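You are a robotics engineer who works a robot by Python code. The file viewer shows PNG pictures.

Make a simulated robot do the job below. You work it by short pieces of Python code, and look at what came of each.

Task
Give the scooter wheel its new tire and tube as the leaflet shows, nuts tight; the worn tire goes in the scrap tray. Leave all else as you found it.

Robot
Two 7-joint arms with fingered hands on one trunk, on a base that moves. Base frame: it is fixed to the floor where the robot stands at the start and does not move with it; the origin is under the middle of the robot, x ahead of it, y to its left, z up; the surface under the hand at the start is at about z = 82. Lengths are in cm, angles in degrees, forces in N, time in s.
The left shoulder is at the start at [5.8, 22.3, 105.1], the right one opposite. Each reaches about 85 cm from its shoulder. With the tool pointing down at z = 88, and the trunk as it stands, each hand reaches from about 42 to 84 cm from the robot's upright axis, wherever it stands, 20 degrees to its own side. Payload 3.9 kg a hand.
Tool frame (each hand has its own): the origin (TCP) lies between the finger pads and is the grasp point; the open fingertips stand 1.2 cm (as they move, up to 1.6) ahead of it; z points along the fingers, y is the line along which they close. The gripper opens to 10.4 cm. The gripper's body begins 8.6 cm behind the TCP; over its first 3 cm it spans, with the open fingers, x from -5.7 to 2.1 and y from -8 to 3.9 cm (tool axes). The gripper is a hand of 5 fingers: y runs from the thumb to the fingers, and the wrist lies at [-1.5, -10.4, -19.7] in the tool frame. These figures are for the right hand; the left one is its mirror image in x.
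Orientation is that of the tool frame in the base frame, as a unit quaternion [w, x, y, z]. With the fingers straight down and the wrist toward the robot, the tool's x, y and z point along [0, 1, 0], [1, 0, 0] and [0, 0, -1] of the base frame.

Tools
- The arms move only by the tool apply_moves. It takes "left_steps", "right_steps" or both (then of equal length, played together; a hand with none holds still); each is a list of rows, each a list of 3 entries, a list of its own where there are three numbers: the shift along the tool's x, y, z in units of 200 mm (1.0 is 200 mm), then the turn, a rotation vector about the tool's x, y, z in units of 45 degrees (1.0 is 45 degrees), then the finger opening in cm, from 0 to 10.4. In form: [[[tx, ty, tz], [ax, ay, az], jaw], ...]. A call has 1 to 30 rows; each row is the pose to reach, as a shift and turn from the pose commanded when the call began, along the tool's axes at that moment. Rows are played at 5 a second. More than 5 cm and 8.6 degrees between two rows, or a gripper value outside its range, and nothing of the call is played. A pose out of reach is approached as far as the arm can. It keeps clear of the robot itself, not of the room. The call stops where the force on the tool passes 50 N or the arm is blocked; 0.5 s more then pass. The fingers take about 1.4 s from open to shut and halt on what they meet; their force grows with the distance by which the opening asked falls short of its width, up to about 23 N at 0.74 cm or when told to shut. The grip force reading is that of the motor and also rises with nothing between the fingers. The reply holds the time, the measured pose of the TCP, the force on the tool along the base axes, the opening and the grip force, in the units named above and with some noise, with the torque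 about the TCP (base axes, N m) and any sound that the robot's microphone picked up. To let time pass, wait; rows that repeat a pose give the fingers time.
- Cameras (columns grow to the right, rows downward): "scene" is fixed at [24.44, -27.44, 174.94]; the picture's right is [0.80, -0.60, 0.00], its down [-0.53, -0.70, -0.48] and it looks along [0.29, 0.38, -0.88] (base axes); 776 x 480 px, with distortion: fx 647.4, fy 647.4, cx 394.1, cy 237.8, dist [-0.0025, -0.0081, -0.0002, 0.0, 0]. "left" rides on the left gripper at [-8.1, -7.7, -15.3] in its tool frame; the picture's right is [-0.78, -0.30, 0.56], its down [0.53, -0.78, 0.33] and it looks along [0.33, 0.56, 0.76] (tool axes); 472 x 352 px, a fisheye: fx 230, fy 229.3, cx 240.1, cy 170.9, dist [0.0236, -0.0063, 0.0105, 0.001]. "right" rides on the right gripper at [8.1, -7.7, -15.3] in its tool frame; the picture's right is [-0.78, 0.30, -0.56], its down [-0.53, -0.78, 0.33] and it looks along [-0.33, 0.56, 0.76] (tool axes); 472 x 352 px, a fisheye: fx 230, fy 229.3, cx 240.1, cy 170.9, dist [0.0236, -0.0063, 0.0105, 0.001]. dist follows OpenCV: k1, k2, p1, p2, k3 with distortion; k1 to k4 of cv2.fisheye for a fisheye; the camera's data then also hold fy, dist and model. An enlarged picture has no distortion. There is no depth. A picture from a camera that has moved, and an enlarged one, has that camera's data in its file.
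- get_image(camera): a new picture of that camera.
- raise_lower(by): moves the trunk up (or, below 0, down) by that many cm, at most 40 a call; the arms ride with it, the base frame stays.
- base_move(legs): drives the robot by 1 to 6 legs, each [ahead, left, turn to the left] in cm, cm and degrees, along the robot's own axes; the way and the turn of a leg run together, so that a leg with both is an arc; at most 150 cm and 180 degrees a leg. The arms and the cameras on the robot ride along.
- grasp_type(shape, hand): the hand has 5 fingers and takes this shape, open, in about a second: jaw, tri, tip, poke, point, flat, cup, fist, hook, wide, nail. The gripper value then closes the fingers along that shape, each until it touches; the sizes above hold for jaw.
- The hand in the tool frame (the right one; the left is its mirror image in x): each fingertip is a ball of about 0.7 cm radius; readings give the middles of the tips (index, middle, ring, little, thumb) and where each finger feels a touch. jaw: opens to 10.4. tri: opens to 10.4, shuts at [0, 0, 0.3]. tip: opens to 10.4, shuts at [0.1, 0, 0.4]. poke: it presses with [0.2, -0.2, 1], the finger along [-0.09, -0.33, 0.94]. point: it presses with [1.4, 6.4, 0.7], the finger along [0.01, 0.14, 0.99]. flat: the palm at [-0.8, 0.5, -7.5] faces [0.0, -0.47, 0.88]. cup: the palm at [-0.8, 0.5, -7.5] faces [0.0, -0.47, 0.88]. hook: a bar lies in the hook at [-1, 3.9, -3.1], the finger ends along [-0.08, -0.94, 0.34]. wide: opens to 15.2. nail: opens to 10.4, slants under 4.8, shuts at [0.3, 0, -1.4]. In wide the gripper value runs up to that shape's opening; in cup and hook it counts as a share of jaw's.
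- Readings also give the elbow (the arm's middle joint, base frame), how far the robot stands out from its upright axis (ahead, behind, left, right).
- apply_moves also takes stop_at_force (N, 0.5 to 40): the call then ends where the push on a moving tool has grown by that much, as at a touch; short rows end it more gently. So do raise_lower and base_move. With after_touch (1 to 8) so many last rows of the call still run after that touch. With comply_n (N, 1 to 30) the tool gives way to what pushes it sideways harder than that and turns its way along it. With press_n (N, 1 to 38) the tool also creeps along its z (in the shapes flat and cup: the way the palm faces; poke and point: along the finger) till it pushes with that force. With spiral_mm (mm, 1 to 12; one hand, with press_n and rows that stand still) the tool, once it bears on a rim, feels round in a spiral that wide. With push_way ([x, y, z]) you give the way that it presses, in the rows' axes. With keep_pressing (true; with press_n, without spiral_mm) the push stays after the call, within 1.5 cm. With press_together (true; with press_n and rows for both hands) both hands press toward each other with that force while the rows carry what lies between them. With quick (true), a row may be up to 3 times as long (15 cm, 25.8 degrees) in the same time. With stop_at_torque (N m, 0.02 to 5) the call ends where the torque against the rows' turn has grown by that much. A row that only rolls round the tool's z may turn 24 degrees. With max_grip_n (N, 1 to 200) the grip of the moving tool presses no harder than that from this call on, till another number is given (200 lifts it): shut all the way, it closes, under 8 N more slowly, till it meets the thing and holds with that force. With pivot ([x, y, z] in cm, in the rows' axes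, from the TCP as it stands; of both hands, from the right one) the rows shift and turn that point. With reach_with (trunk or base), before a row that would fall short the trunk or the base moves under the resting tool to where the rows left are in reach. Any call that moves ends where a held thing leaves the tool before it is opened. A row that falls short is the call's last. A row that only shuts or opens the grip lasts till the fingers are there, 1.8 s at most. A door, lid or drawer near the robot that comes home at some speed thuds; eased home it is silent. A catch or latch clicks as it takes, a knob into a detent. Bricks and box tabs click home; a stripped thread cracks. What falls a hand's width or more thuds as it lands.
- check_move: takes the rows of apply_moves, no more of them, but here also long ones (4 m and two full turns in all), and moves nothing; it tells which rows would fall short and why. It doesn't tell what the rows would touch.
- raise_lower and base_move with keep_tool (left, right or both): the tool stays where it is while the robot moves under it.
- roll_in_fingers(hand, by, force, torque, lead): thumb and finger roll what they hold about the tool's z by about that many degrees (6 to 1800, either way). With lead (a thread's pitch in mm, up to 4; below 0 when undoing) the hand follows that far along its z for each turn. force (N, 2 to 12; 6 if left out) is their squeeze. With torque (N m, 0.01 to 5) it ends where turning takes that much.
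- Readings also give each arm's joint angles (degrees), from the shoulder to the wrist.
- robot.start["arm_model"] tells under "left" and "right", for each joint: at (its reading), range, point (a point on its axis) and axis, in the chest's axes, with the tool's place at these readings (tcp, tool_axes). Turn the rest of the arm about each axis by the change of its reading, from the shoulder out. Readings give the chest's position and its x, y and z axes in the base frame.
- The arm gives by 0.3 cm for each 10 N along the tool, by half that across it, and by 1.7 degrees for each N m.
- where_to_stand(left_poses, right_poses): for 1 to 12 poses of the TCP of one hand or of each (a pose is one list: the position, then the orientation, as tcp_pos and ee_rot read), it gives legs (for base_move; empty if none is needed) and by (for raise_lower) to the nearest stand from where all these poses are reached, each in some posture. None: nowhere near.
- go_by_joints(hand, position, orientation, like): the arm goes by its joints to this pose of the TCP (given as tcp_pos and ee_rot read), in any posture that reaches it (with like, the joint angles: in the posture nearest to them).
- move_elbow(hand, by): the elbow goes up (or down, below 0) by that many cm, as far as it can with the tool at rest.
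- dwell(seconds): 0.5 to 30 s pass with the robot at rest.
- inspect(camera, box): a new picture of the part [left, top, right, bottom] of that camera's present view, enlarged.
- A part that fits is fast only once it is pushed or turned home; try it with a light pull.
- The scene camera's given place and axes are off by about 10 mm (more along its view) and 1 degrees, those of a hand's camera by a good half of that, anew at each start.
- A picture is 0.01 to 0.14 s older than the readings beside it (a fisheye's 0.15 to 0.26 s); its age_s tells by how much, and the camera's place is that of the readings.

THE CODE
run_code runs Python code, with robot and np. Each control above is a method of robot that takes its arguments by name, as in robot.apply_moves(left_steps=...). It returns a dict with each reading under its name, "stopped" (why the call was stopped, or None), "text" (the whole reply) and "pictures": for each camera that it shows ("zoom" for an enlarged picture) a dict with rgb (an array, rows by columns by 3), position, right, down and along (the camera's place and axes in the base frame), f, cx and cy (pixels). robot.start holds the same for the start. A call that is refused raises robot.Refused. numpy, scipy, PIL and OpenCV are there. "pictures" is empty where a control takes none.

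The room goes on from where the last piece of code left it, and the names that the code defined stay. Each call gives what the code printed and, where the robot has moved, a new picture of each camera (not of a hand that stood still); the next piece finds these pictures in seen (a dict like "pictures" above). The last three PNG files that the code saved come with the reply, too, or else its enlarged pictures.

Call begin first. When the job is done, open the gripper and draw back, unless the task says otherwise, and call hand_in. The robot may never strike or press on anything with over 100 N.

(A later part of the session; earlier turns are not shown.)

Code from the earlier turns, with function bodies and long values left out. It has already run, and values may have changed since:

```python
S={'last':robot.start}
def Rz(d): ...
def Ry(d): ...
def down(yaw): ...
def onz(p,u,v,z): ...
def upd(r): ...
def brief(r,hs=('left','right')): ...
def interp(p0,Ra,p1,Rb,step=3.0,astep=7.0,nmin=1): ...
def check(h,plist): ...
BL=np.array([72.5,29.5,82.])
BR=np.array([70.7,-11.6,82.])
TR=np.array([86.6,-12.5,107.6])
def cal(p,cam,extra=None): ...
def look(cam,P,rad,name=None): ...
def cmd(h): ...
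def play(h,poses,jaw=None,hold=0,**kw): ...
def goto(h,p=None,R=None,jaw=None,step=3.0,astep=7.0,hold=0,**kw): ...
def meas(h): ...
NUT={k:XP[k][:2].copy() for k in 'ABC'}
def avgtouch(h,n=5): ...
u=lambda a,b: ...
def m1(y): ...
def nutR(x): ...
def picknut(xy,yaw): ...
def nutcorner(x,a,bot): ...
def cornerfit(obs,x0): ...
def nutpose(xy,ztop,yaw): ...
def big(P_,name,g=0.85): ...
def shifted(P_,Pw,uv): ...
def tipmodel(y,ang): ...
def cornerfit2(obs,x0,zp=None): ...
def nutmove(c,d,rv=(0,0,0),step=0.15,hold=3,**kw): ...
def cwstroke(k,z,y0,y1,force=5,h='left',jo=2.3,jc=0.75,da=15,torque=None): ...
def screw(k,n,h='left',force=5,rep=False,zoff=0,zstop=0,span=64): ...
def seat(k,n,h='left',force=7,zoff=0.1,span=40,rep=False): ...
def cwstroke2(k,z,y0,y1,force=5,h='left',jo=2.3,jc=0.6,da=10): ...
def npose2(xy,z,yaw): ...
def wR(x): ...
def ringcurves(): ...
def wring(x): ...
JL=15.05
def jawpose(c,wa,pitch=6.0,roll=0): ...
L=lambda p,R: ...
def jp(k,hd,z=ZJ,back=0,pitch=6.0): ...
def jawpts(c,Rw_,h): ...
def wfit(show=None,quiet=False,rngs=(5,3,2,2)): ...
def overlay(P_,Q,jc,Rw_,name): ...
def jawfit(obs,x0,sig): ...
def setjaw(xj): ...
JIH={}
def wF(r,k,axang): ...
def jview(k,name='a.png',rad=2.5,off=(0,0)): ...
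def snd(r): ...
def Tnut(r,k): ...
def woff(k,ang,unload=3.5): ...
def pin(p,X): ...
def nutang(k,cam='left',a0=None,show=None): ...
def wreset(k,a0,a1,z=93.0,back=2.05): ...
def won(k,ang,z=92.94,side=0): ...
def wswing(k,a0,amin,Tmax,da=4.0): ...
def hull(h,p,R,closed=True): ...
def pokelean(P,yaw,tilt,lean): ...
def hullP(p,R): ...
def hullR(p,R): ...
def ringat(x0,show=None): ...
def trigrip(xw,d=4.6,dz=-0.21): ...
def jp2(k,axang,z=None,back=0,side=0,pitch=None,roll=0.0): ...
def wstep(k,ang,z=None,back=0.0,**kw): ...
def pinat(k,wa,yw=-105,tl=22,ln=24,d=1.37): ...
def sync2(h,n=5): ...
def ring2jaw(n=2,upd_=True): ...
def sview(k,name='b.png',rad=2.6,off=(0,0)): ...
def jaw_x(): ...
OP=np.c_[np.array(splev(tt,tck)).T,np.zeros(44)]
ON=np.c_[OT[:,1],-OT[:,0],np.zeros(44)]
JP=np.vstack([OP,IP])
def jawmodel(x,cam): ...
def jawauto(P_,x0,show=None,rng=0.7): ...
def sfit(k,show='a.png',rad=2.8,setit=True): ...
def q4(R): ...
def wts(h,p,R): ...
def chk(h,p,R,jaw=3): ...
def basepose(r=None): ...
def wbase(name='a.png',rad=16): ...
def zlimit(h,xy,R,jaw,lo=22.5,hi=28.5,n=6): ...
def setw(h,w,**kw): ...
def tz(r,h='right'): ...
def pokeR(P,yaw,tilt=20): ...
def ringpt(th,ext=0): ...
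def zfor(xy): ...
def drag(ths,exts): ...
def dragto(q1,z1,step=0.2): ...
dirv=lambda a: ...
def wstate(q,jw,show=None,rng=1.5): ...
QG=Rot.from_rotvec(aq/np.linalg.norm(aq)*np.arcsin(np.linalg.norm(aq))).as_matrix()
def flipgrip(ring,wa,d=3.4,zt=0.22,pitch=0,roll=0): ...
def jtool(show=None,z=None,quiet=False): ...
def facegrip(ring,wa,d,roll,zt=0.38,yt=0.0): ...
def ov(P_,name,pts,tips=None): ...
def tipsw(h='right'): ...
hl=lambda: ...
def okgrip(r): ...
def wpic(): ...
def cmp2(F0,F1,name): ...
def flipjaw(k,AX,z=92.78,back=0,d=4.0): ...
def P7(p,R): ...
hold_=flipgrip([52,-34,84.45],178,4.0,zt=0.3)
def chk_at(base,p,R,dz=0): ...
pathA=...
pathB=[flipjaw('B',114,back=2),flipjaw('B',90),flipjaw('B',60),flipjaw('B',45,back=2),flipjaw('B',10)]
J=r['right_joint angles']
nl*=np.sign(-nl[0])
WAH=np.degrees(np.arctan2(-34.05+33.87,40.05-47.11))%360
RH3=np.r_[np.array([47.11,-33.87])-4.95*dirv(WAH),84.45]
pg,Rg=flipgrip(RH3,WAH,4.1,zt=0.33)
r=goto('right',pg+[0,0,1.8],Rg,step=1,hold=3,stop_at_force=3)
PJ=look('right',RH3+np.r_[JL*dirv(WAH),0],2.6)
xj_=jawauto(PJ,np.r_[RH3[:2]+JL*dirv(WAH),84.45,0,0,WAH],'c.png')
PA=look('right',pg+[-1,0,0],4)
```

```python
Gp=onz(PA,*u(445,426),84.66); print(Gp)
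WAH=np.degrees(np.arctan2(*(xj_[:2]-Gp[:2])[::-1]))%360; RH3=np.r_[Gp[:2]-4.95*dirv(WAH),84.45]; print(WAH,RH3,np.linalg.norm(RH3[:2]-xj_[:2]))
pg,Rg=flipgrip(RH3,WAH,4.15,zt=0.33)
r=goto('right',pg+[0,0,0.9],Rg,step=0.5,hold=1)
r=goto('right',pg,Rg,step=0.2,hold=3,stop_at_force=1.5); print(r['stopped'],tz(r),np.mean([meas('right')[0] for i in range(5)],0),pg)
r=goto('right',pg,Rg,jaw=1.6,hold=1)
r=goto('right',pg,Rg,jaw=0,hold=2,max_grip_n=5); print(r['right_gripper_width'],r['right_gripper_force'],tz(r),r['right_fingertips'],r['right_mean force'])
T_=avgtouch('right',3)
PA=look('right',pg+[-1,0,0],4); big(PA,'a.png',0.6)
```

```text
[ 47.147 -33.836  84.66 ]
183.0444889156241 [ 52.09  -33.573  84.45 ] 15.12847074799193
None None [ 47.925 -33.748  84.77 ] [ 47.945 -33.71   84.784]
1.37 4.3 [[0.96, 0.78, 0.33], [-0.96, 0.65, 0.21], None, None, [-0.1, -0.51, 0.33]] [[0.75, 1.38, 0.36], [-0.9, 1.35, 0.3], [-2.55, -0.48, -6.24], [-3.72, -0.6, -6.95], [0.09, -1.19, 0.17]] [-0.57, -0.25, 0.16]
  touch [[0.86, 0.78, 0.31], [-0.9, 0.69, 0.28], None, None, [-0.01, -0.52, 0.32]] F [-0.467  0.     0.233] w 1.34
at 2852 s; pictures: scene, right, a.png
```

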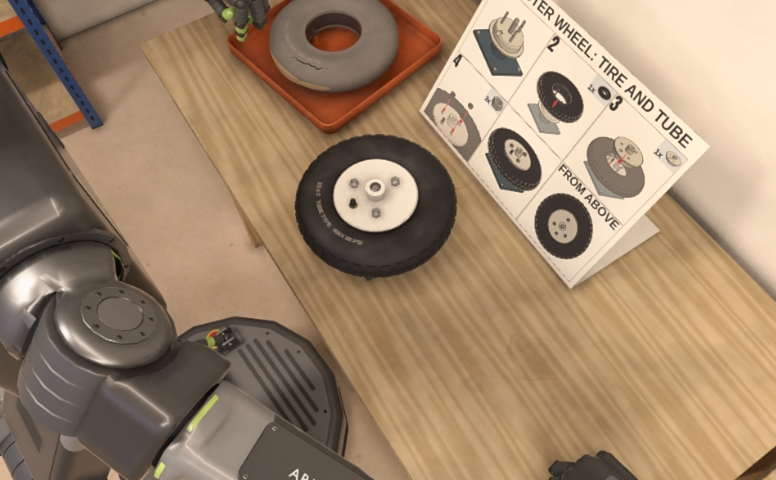

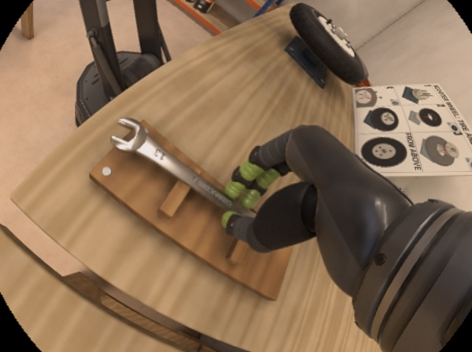

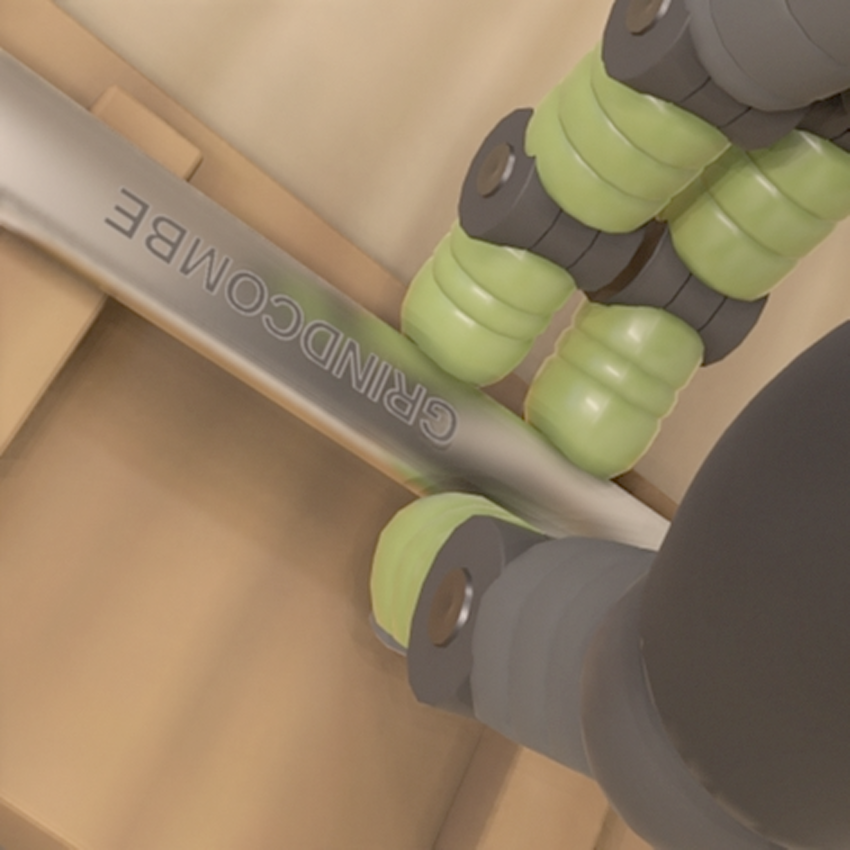

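```python
r=goto('right',pg,Rg,jaw=0,hold=3,max_grip_n=10); print(r['right_gripper_width'],r['right_gripper_force'],tz(r),r['right_fingertips'],r['right_mean force'])
T_=avgtouch('right',4); print(S['last']['right_fingertips'],S['last']['right_gripper_force'])
PA=look('right',pg+[-1,0,0],4); big(PA,'a.png',0.6)
PJ=look('right',xj_[:3],2.6); xj2=jawauto(PJ,xj_,'c.png')
```

```text
1.14 10.0 [[0.76, 0.8, 0.24], [-0.85, 0.63, 0.24], None, None, [-0.04, -0.5, 0.2]] [[0.78, 1.25, 0.46], [-0.72, 1.2, 0.44], [-2.43, -0.35, -6.43], [-3.72, -0.58, -7.01], [0.04, -1.14, 0.27]] [0.25, 0.07, 0.08]
  touch [[0.79, 0.77, 0.3], [-0.82, 0.7, 0.3], None, None, [-0.01, -0.53, 0.19]] F [-0.1    0.225 -0.125] w 1.14
[[0.78, 1.25, 0.46], [-0.72, 1.2, 0.44], [-2.43, -0.35, -6.43], [-3.68, -0.56, -7.12], [0.04, -1.14, 0.27]] 10.4
jaw [ 36.96 -33.9   84.45   0.     0.   181.85] change [-0.02  0.48 -0.  ] e 0.61 62 100 score 223
at 2855 s; pictures: scene, a.png, c.png
```

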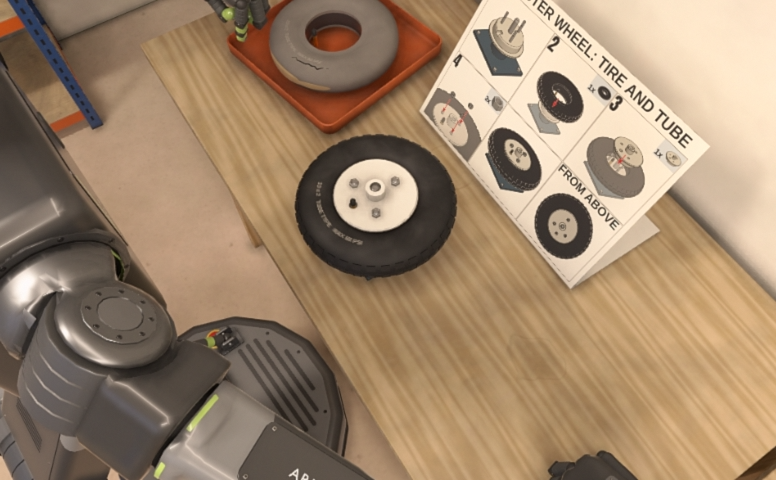

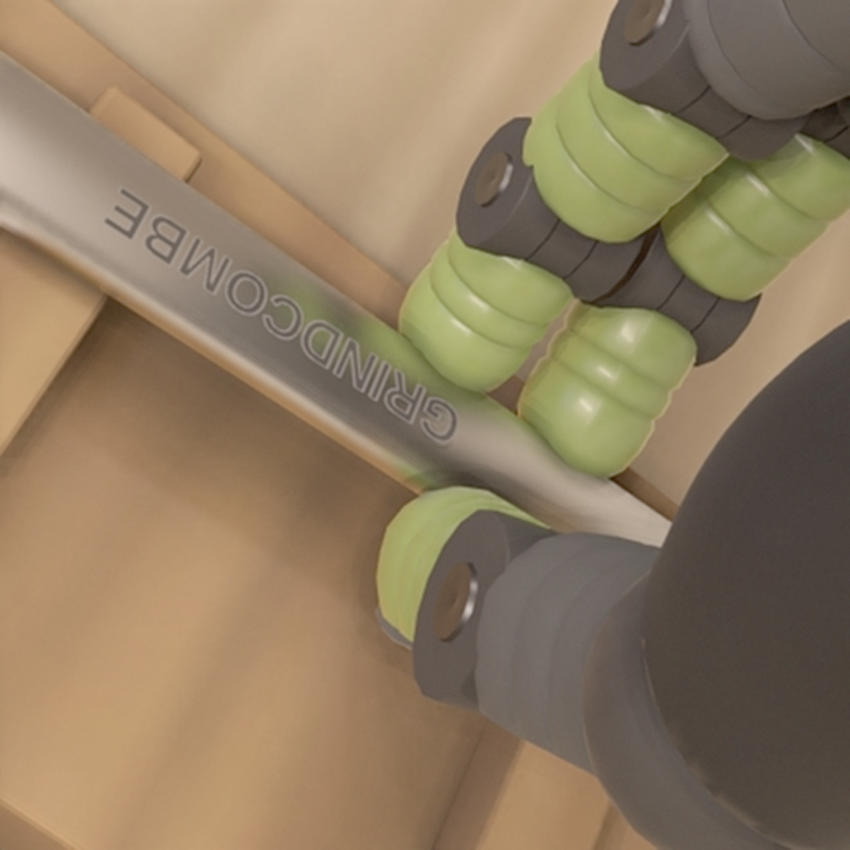

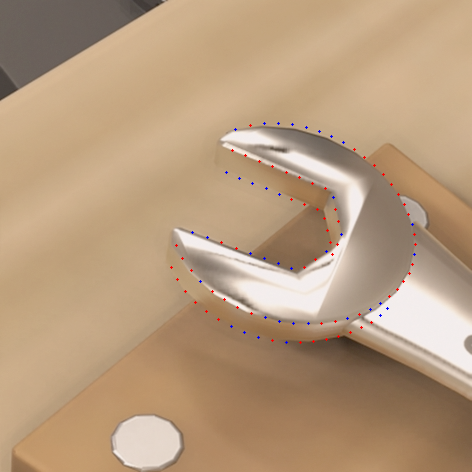

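```python
r=goto('right',pg,Rg,jaw=1.9,hold=1)
pg=pg+[0,0.1,0.09]
r=goto('right',pg,Rg,step=0.1,hold=2)
r=goto('right',pg,Rg,jaw=0,hold=3,max_grip_n=10); print(r['right_gripper_width'],r['right_gripper_force'],tz(r),r['right_fingertips'],r['right_mean force'])
T_=avgtouch('right',5); print(S['last']['right_fingertips'],S['last']['right_gripper_force'])
PA=look('right',pg+[-1,0,0],4); big(PA,'a.png',0.6)
PJ=look('right',xj2[:3],2.6); xj2=jawauto(PJ,xj2,'c.png'); Gp=onz(PA,*u(440,415),84.66)
```

```text
1.0 10.3 [[0.91, 0.55, 0.34], [-0.82, 0.5, 0.49], None, None, [-0.04, -0.76, 0.28]] [[0.89, 0.97, 0.42], [-0.8, 0.99, 0.33], [-2.47, -0.61, -6.37], [-3.61, -0.65, -6.84], [-0.06, -1.25, 0.22]] [0.19, 0.04, 0.29]
  touch [[0.9, 0.59, 0.29], [-0.79, 0.51, 0.39], None, None, [0.02, -0.8, 0.33]] F [0.12 0.34 0.1 ] w 1.0
[[0.89, 0.97, 0.42], [-0.8, 0.99, 0.33], [-2.45, -0.52, -6.49], [-3.67, -0.66, -6.97], [-0.06, -1.25, 0.22]] 9.2
jaw [ 36.97 -34.22  84.45   0.     0.   182.78] change [ 0.01 -0.32  0.93] e 0.57 56 100 score 217
at 2862 s; pictures: scene, a.png, c.png
```

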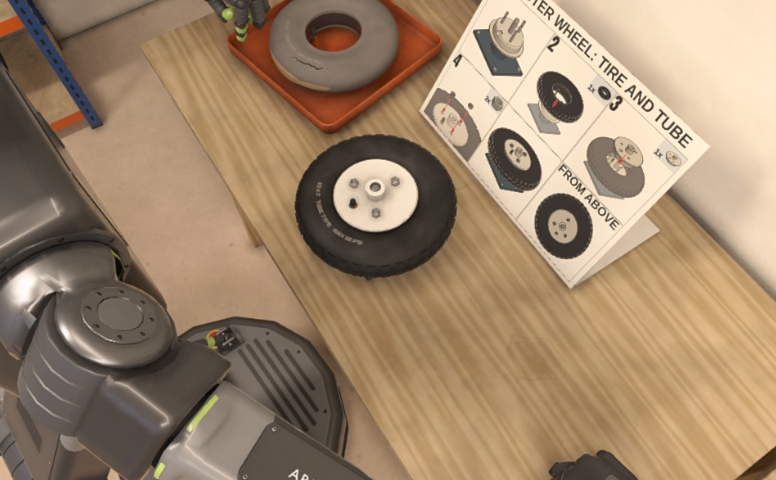

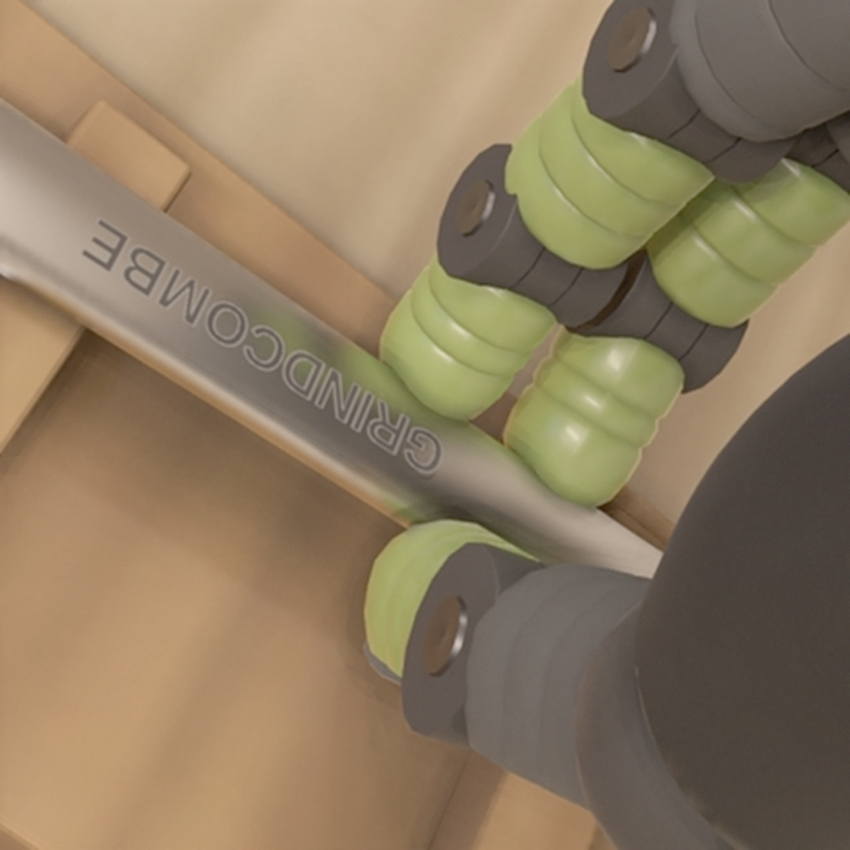

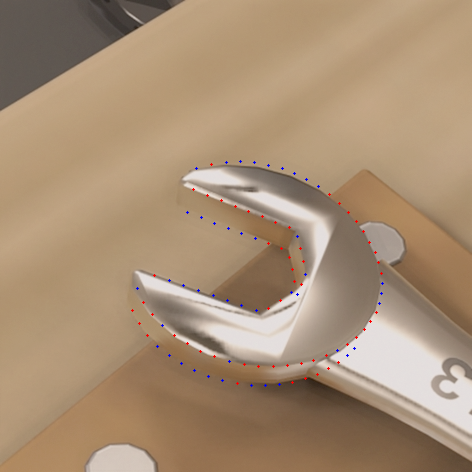

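```python
JP[:44]=OP-0.05*ON
xj2=jawauto(PJ,xj2); sync2('right'); xj2[5]=np.degrees(np.arctan2(*(xj2[:2]-onz(PA,*u(424,457),84.66)[:2])[::-1])); print(xj2)
setjaw(xj2); print(JIH); JIH0={k_:v_.copy() for k_,v_ in JIH.items()}
ZW=92.78; PIT=0.5; k='A'
def seg(pts,steps):
    out=[]
    for (a,b),st in zip(zip(pts[:-1],pts[1:]),steps): out+=list(interp(a[0],a[1],np.array(b[0],float),b[1],st,5.0))
    return out
p0_,R0_=cmd('right'); land=jp2('A',-195,ZW,2.6)
wp_=[(p0_,R0_),(p0_+[0,0,1.5],R0_),(p0_+[4,2,7],R0_),(np.array([61,-14,97.0]),land[1]),(land[0]+[0,0,3.6],land[1]),(land[0]+[0,0,1.2],land[1]),land]
c_=check('right',wp_[1:])
rows_=seg(wp_,[0.75,2.5,3.8,3.5,1.2,0.3]); print(len(rows_))
if 'every row' in c_['text']:
    r=play('right',rows_,hold=2); print(r['stopped'],tz(r),r['right_wrist_force']); T_=avgtouch('right',3); sync2('right')
    PJ=look('right',np.r_[NUT['A'][:2]+[1.2,-0.3],93],3.2); big(PJ,'a.png',0.7); PL_=look('left',np.r_[NUT['A'][:2]+[3,-1],93],5); big(PL_,'b.png',0.7)
```

```text
jaw [ 36.99 -34.2   84.45   0.     0.   183.04] change [0.02 0.01 0.27] e 0.84 61 100 score 226
[  36.994  -34.205   84.45     0.       0.    -178.652]
{'p': array([10.934, -0.054,  0.41 ]), 'R': array([[ 1.   ,  0.027,  0.011],
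       [ 0.026, -0.998,  0.054],
       [ 0.012, -0.053, -0.998]])}
every row is in reach
right fingertips at the last pose, as now bent (base frame): [[69.0, 10.8, 92.7], [70.5, 10.0, 92.7], [71.1, 7.6, 99.5], [72.1, 6.9, 100.0], [68.7, 8.4, 92.8]]
27
stopped in row 5 (right hand): the held thing left the tool; the commanded pose is now the measured one None [0.2, -0.5, -0.8]
  touch [None, None, None, None, None] F [ 0.233 -0.233  0.433] w 0.0
at 2865 s; pictures: scene, right, a.png, b.png
```

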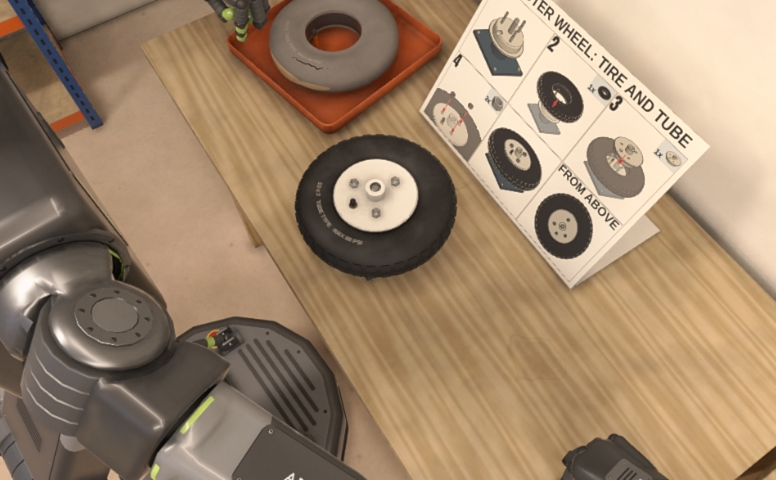

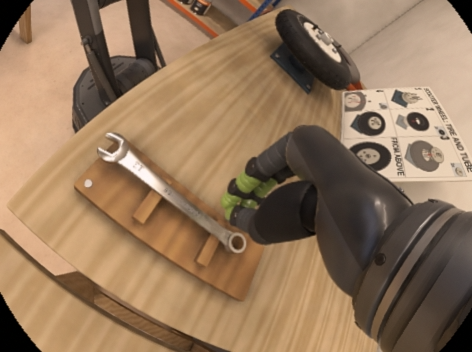

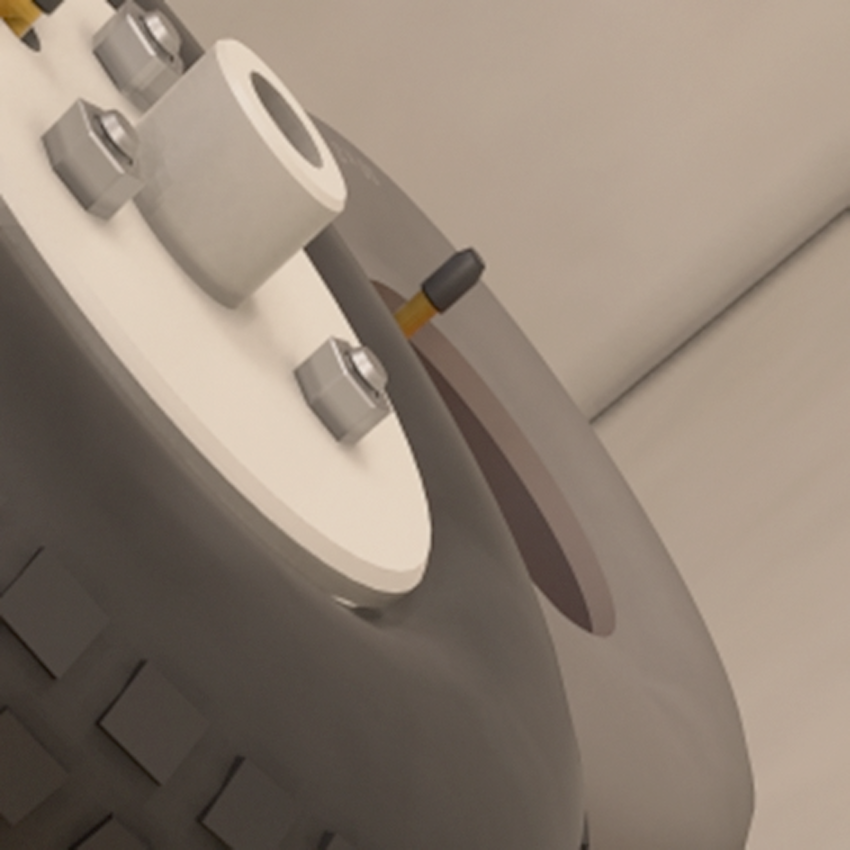

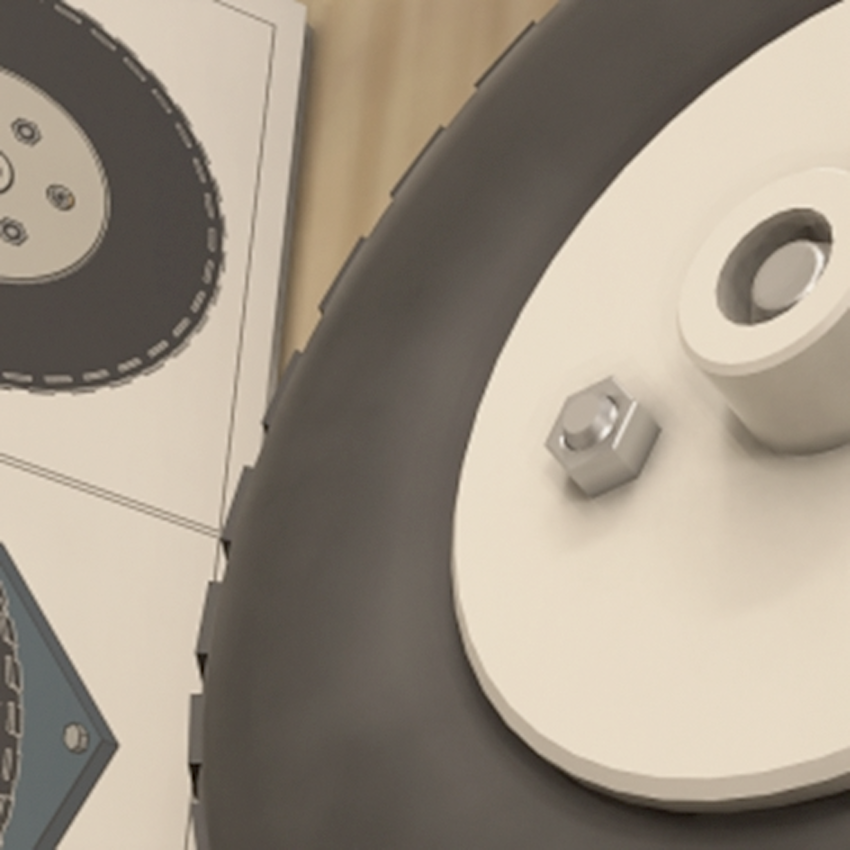

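```python
sync2('right'); p,R=cmd('right'); print(p)
r=goto('right',p+[0,0,1],R,jaw=3.6,hold=2); sync2('right')
xr_=ringat(np.array([52.1,-34.0,84.6,0,0,176]),'a.png')
PJ=look('right',[37,-33.2,84.45],3.4); xj2=jawauto(PJ,np.array([37,-33.2,84.45,0,0,177]),'c.png',rng=1.6)
print(np.linalg.norm(xr_[:2]-xj2[:2]),np.degrees(np.arctan2(*(xj2[:2]-xr_[:2])[::-1])))
```

```text
[ 49.279 -33.008  88.208]
ring [ 51.86 -34.47  83.79   1.83  -1.52 175.3 ] e 0.63 15
jaw [ 37.26 -33.11  84.45   0.     0.   175.37] change [ 0.26  0.09 -1.63] e 0.63 51 98 score 222
14.658941136634347 174.67128931883235
at 2867 s; pictures: scene, right, a.png, c.png
```

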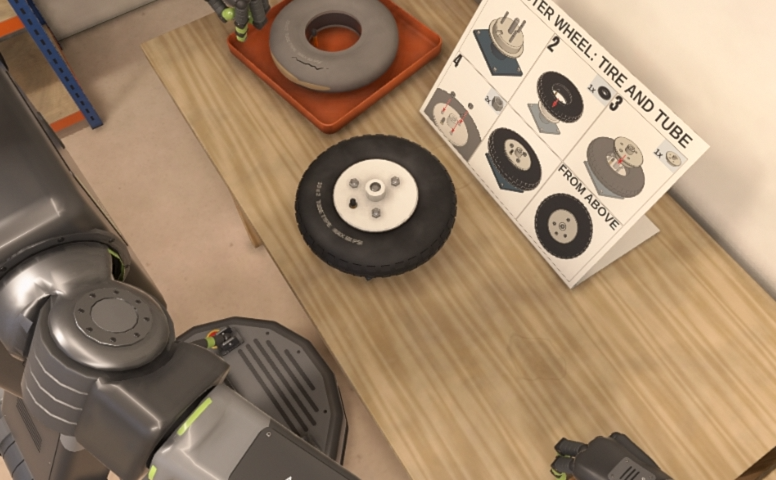

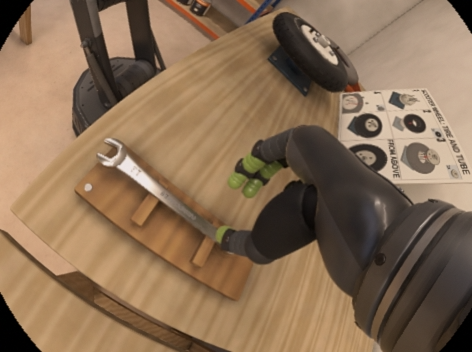

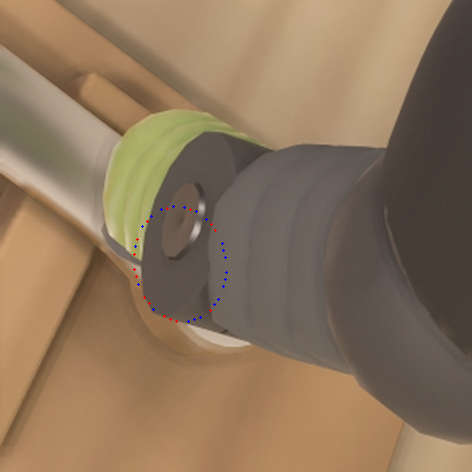

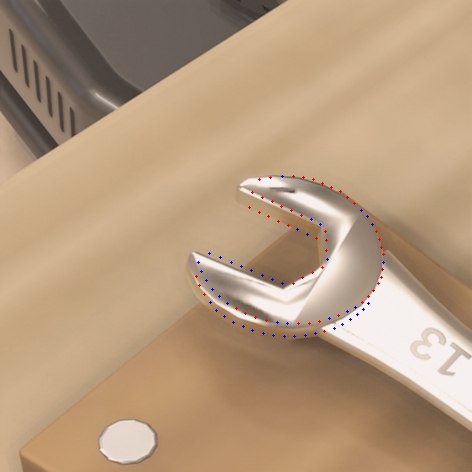

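```python
def ringgrip(ring,wa,off=14,zt=0.36,yt=-0.15,pitch=0):
    Rw_=Rz(wa)@Ry(pitch); R=Rw_@Rz(-off)@np.diag([1.,-1,-1])@QG
    return np.array(ring)-R@np.array([0.0,yt,zt]),R
WAH=175.2; RH3=np.r_[xj2[:2]-JL*dirv(WAH),84.45]
pg,Rg=ringgrip(RH3,WAH); print(chk('right',pg,Rg,3.6))
r=goto('right',pg+[0,0,1.6],Rg,jaw=4.0,step=1,hold=3,stop_at_force=2); sync2('right')
xr_=ringat(np.r_[RH3[:2],84.6,0,0,WAH],'a.png')
PJ=look('right',xj2[:3],3.0); xj2=jawauto(PJ,xj2,'c.png',rng=0.8)
print(np.linalg.norm(xr_[:2]-xj2[:2]),np.degrees(np.arctan2(*(xj2[:2]-xr_[:2])[::-1])))
PA=look('right',RH3,3.5); big(PA,'b.png',0.6)
```

```text
OK
ring [ 52.06 -34.47  84.52  -1.96   0.4  175.51] e 0.10 34
jaw [ 37.08 -33.32  84.45   0.     0.   175.6 ] change [-0.18 -0.21  0.23] e 0.89 68 98 score 237
15.017674480394103 175.62277312201408
at 2869 s; pictures: scene, right, a.png, c.png, b.png
```

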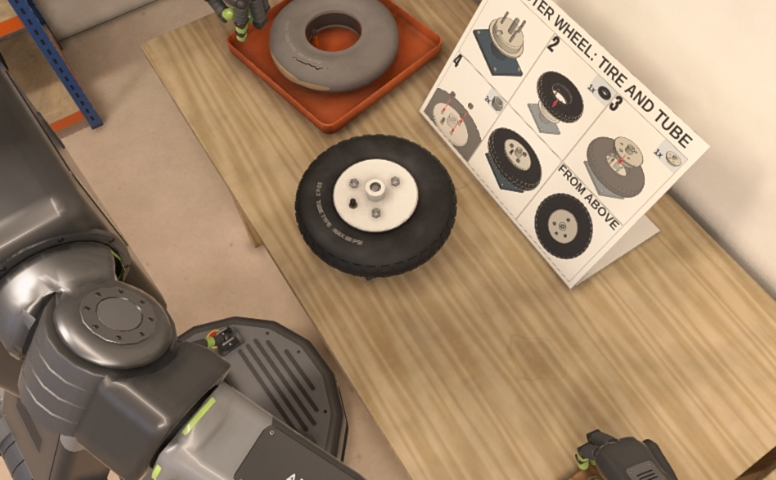

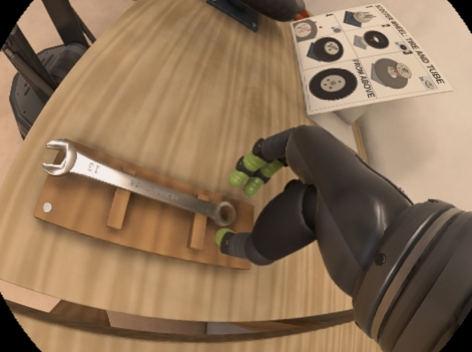

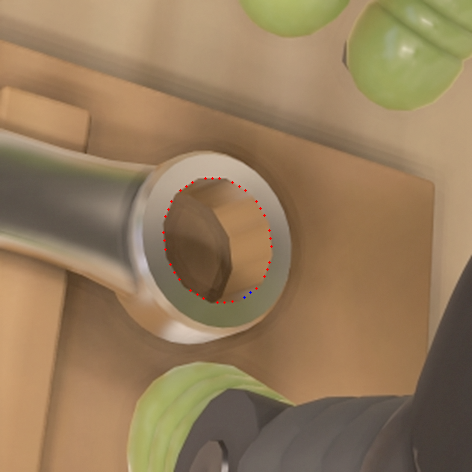

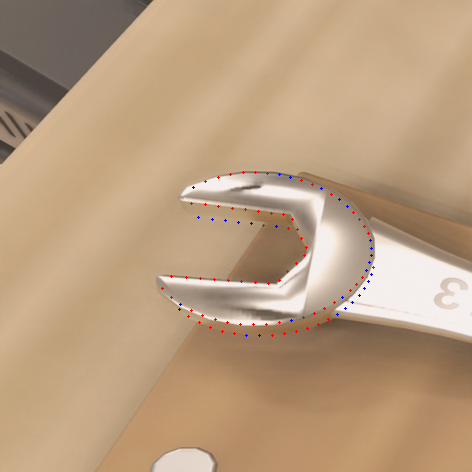

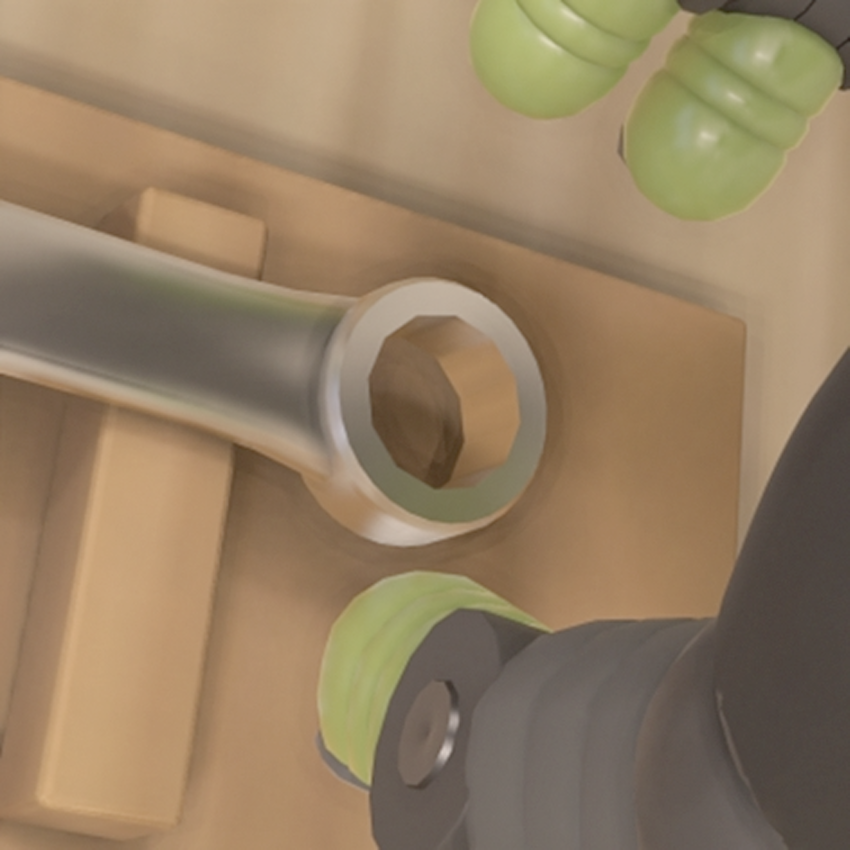

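```python
WAH=175.6; RH3=np.array([52.11,-34.43,84.45]); pg,Rg=ringgrip(RH3,WAH,off=10,zt=0.34,yt=-0.18)
r=goto('right',pg+[0,0,1.3],Rg,jaw=2.9,step=0.5,hold=1)
r=goto('right',pg,Rg,step=0.2,hold=3,stop_at_force=1.5); print(r['stopped'],tz(r),np.mean([meas('right')[0] for i in range(5)],0),pg)
r=goto('right',pg,Rg,jaw=0,hold=3,max_grip_n=7); print(r['right_gripper_width'],r['right_gripper_force'],tz(r),r['right_fingertips'],r['right_mean force'])
r=goto('right',pg,Rg,jaw=0,hold=2,max_grip_n=15); print(r['right_gripper_width'],r['right_gripper_force'],tz(r),r['right_fingertips'],r['right_mean force'])
T_=avgtouch('right',4)
PA=look('right',RH3,3.0); big(PA,'b.png',0.6)
```

```text
None None [ 52.185 -34.282  84.845] [ 52.155 -34.273  84.798]
1.44 6.3 [[0.71, 0.97, 0.42], [-0.48, 0.94, 0.45], None, None, [0.08, -0.91, 0.36]] [[0.92, 1.4, 0.44], [-0.92, 1.23, 0.42], [-2.52, -0.71, -6.18], [-3.55, -0.82, -6.79], [-0.07, -1.57, 0.27]] [0.05, 0.05, 0.11]
1.31 10.7 [[0.6, 0.92, 0.45], [-0.49, 0.82, 0.49], None, None, [0.1, -0.9, 0.34]] [[0.91, 1.38, 0.42], [-0.87, 1.27, 0.4], [-2.43, -0.4, -6.51], [-3.7, -0.58, -7.03], [0.01, -1.43, 0.27]] [0.02, 0.08, 0.0]
  touch [[0.72, 0.92, 0.39], [-0.48, 0.87, 0.38], None, None, [0.09, -0.91, 0.29]] F [0.25  0.4   0.175] w 1.32
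at 2877 s; pictures: scene, right, b.png
```

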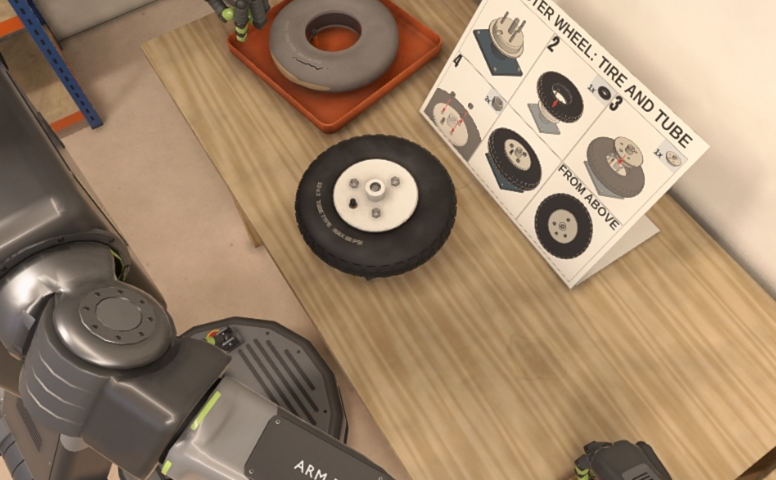

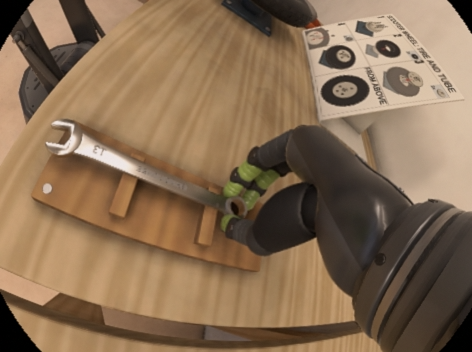

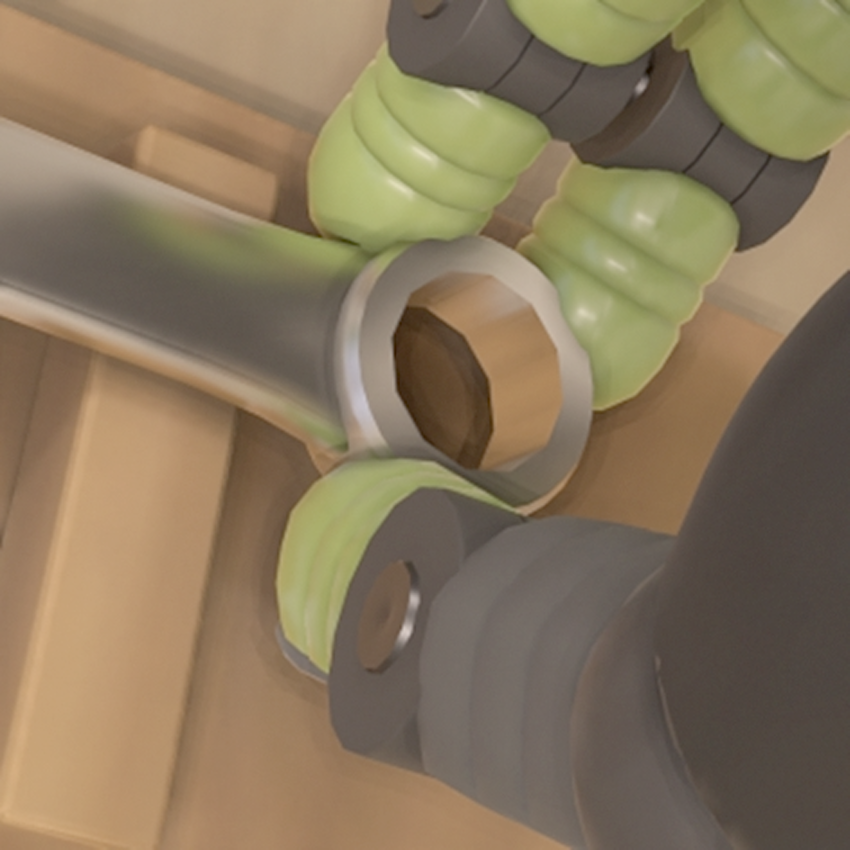

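```python
def wpic2(): return cal(robot.inspect(camera='right',box=[30,95,280,280])['pictures']['zoom'],'right')
print(S['last']['right_gripper_force'])
F0=wpic2()
r=goto('right',pg+[0,0,1.2],Rg,step=0.3,hold=2); print(r['stopped'],r['right_gripper_force'],tz(r),r['right_mean force'])
F1=wpic2(); cmp2(F0,F1,'a.png')
if not r['stopped']:
    T_=avgtouch('right',6); F2=wpic2(); cmp2(F1,F2,'b.png')
    r=goto('right',pg,Rg,step=0.3,hold=2); print(r['stopped'],r['right_gripper_force'],tz(r),r['right_mean force'])
    F3=wpic2(); cmp2(F0,F3,'c.png')
```

```text
10.3
None 10.5 [[0.83, 0.86, 0.42], [-0.55, 0.82, 0.51], None, None, [0.18, -0.85, 0.3]] [-0.03, -0.07, -0.44]
  touch [[0.77, 0.88, 0.38], [-0.48, 0.81, 0.4], None, None, [0.14, -0.9, 0.33]] F [ 0.133  0.25  -0.35 ] w 1.24
None 14.5 [[0.75, 0.98, 0.39], [-0.45, 0.76, 0.4], None, None, [0.08, -0.89, 0.33]] [0.34, 0.12, -0.03]
at 2883 s; pictures: scene, a.png, b.png, c.png
```

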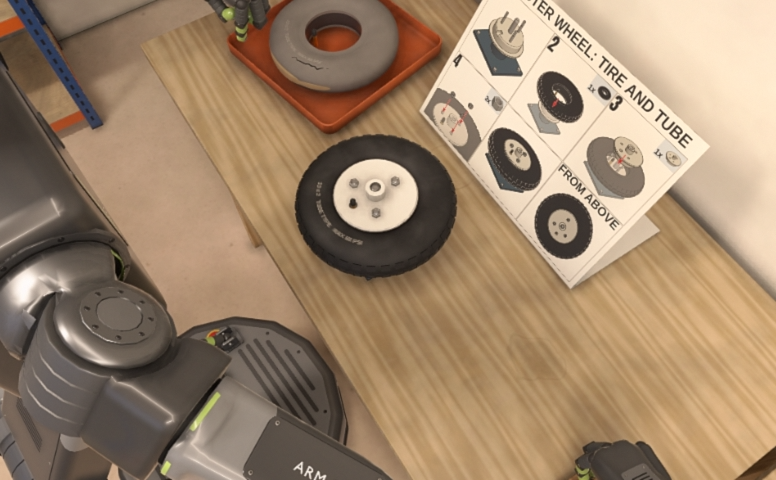

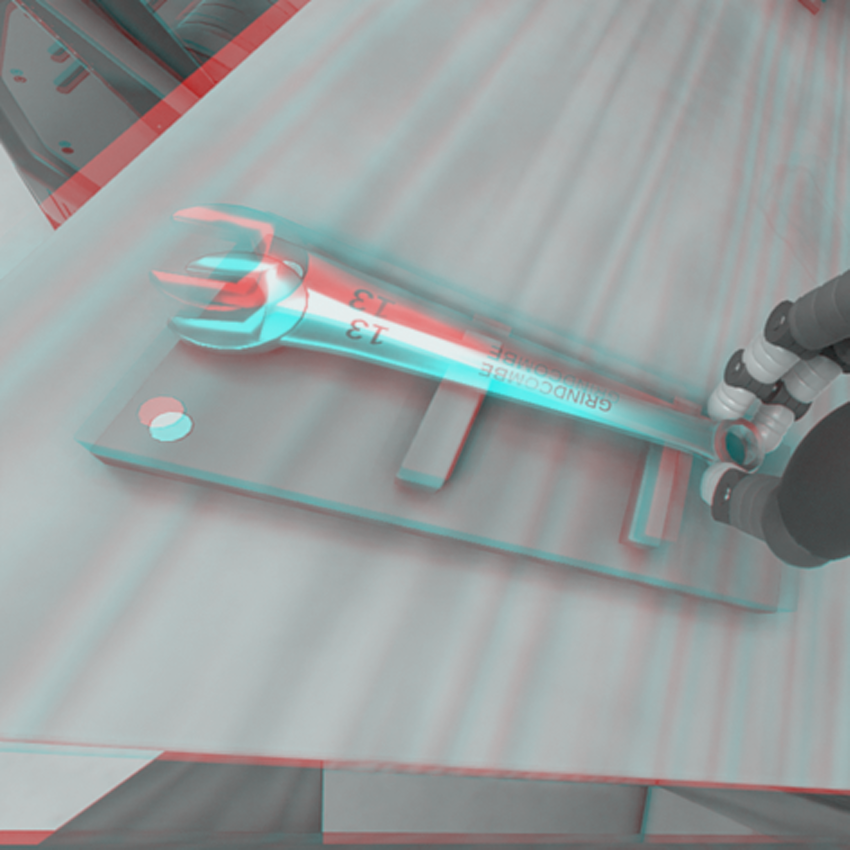

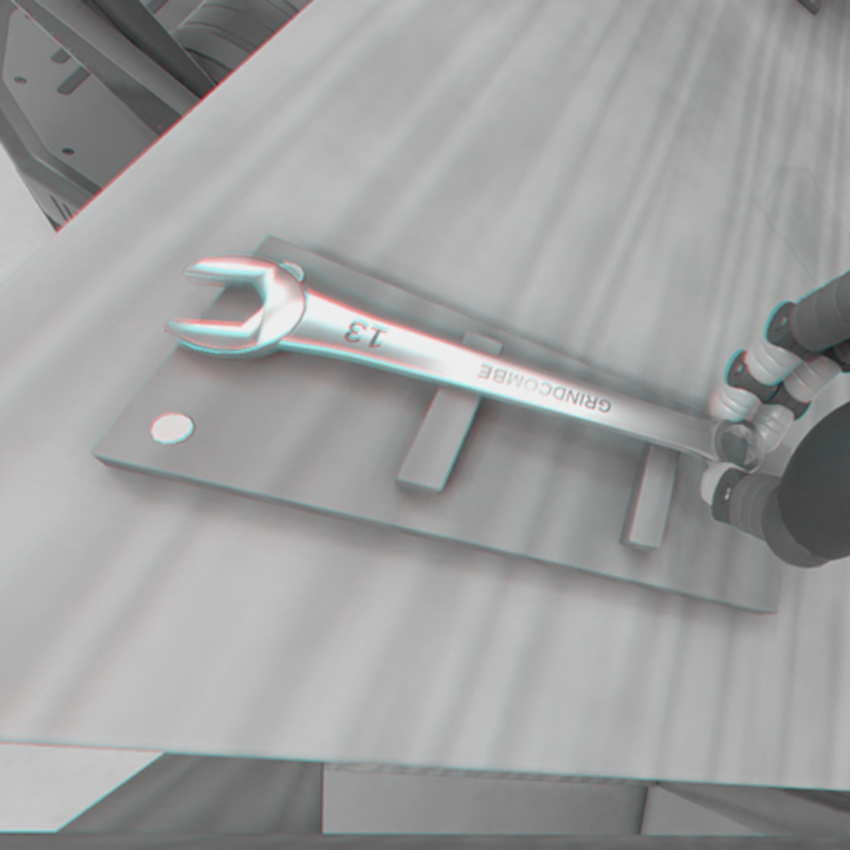

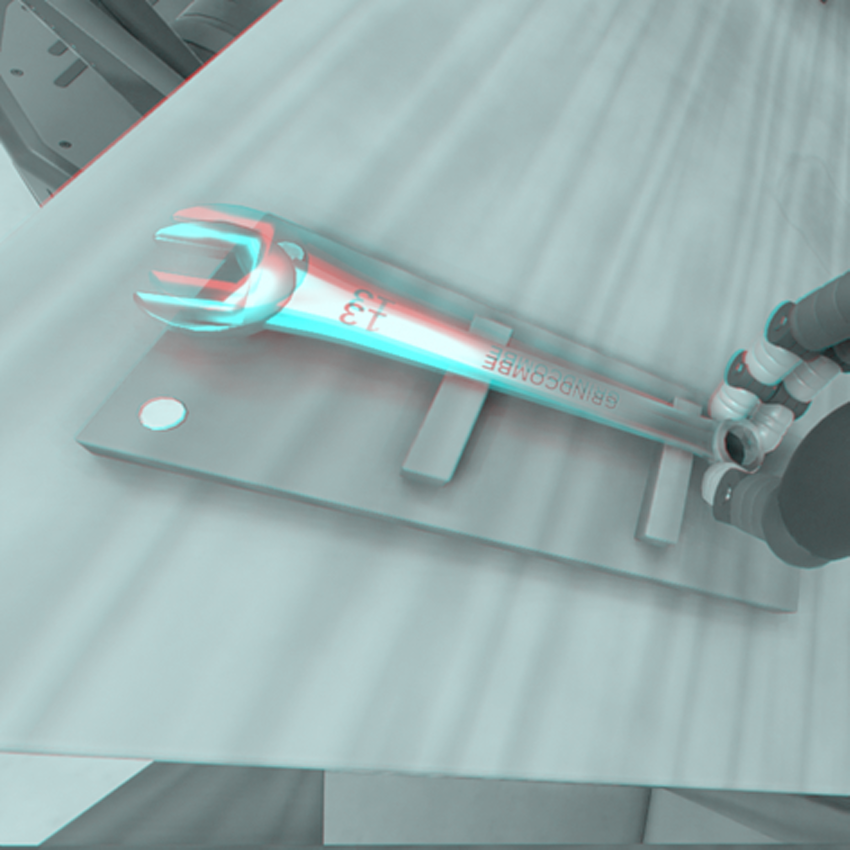

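```python
r=goto('right',pg+[0,0,0.1],Rg,step=0.1); 
print(chk('right',pg+np.r_[-1.7*dirv(175.5),0],Rg,0))
r=goto('right',pg+np.r_[-1.7*dirv(175.5),0.05],Rg,step=0.25,hold=2); print(r['stopped'],tz(r))
p,R=cmd('right'); r=goto('right',p,R,jaw=3.0,hold=2); r=goto('right',p+[0,0,2.0],R,step=0.4,hold=2); sync2('right')
xr_=ringat(np.r_[RH3[:2]-1.7*dirv(175.5),84.6,0,0,176],'a.png')
PJ=look('right',[38.8,-33.9,84.45],3.4); xj2=jawauto(PJ,np.array([38.8,-33.9,84.45,0,0,178]),'c.png',rng=1.2)
def ringjaw(k,AX,back=0,off=10):
    wa=AX-15; j=np.r_[NUT[k][:2]-back*dirv(AX),92.85]
    return ringgrip(j-np.r_[JL*dirv(wa),0],wa,off=off)
JPL=np.array([59.14,13.08]); WPL=38
plc=flipgrip(np.r_[JPL-JL*dirv(WPL),93.3],WPL,7.5,zt=0.3)
tg=[plc,ringgrip(np.r_[JPL-JL*dirv(WPL),92.6],WPL),ringjaw('A',120,2.2),ringjaw('A',57,0),ringjaw('A',62,2.2),ringjaw('B',114,2.2),ringjaw('B',50,0),ringjaw('B',54,2.2),ringjaw('B',174,2.2)]
up=[(np.array([50,-25,97.]),down(60)),(np.array([53,0,98.]),down(-10))]
check('right',up+tg)
```

```text
OK
None [[0.69, 0.91, 0.27], [-0.54, 0.82, 0.39], None, None, [0.16, -0.89, 0.31]]
ring [ 53.63 -34.39  84.54  -1.99   0.11 177.87] e 0.03 33
jaw [ 38.68 -34.04  84.45   0.     0.   178.39] change [-0.12 -0.14  0.39] e 0.69 63 97 score 233
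right hand would fall short: row 9, 10 (row 9: joint 6, 7 at its end (1 is at the shoulder); short by 1.9 cm and 7.0 degrees; another posture of the arm reaches the last pose; with reach_with the robot looks for a place from which the rows are in reach)
right fingertips at the last pose, as now bent (base frame): [[68.2, 9.4, 93.0], [69.7, 8.6, 93.0], [69.5, 5.0, 98.8], [70.4, 4.2, 99.4], [66.6, 5.2, 92.8]]
at 2890 s; pictures: scene, right, a.png, c.png
```

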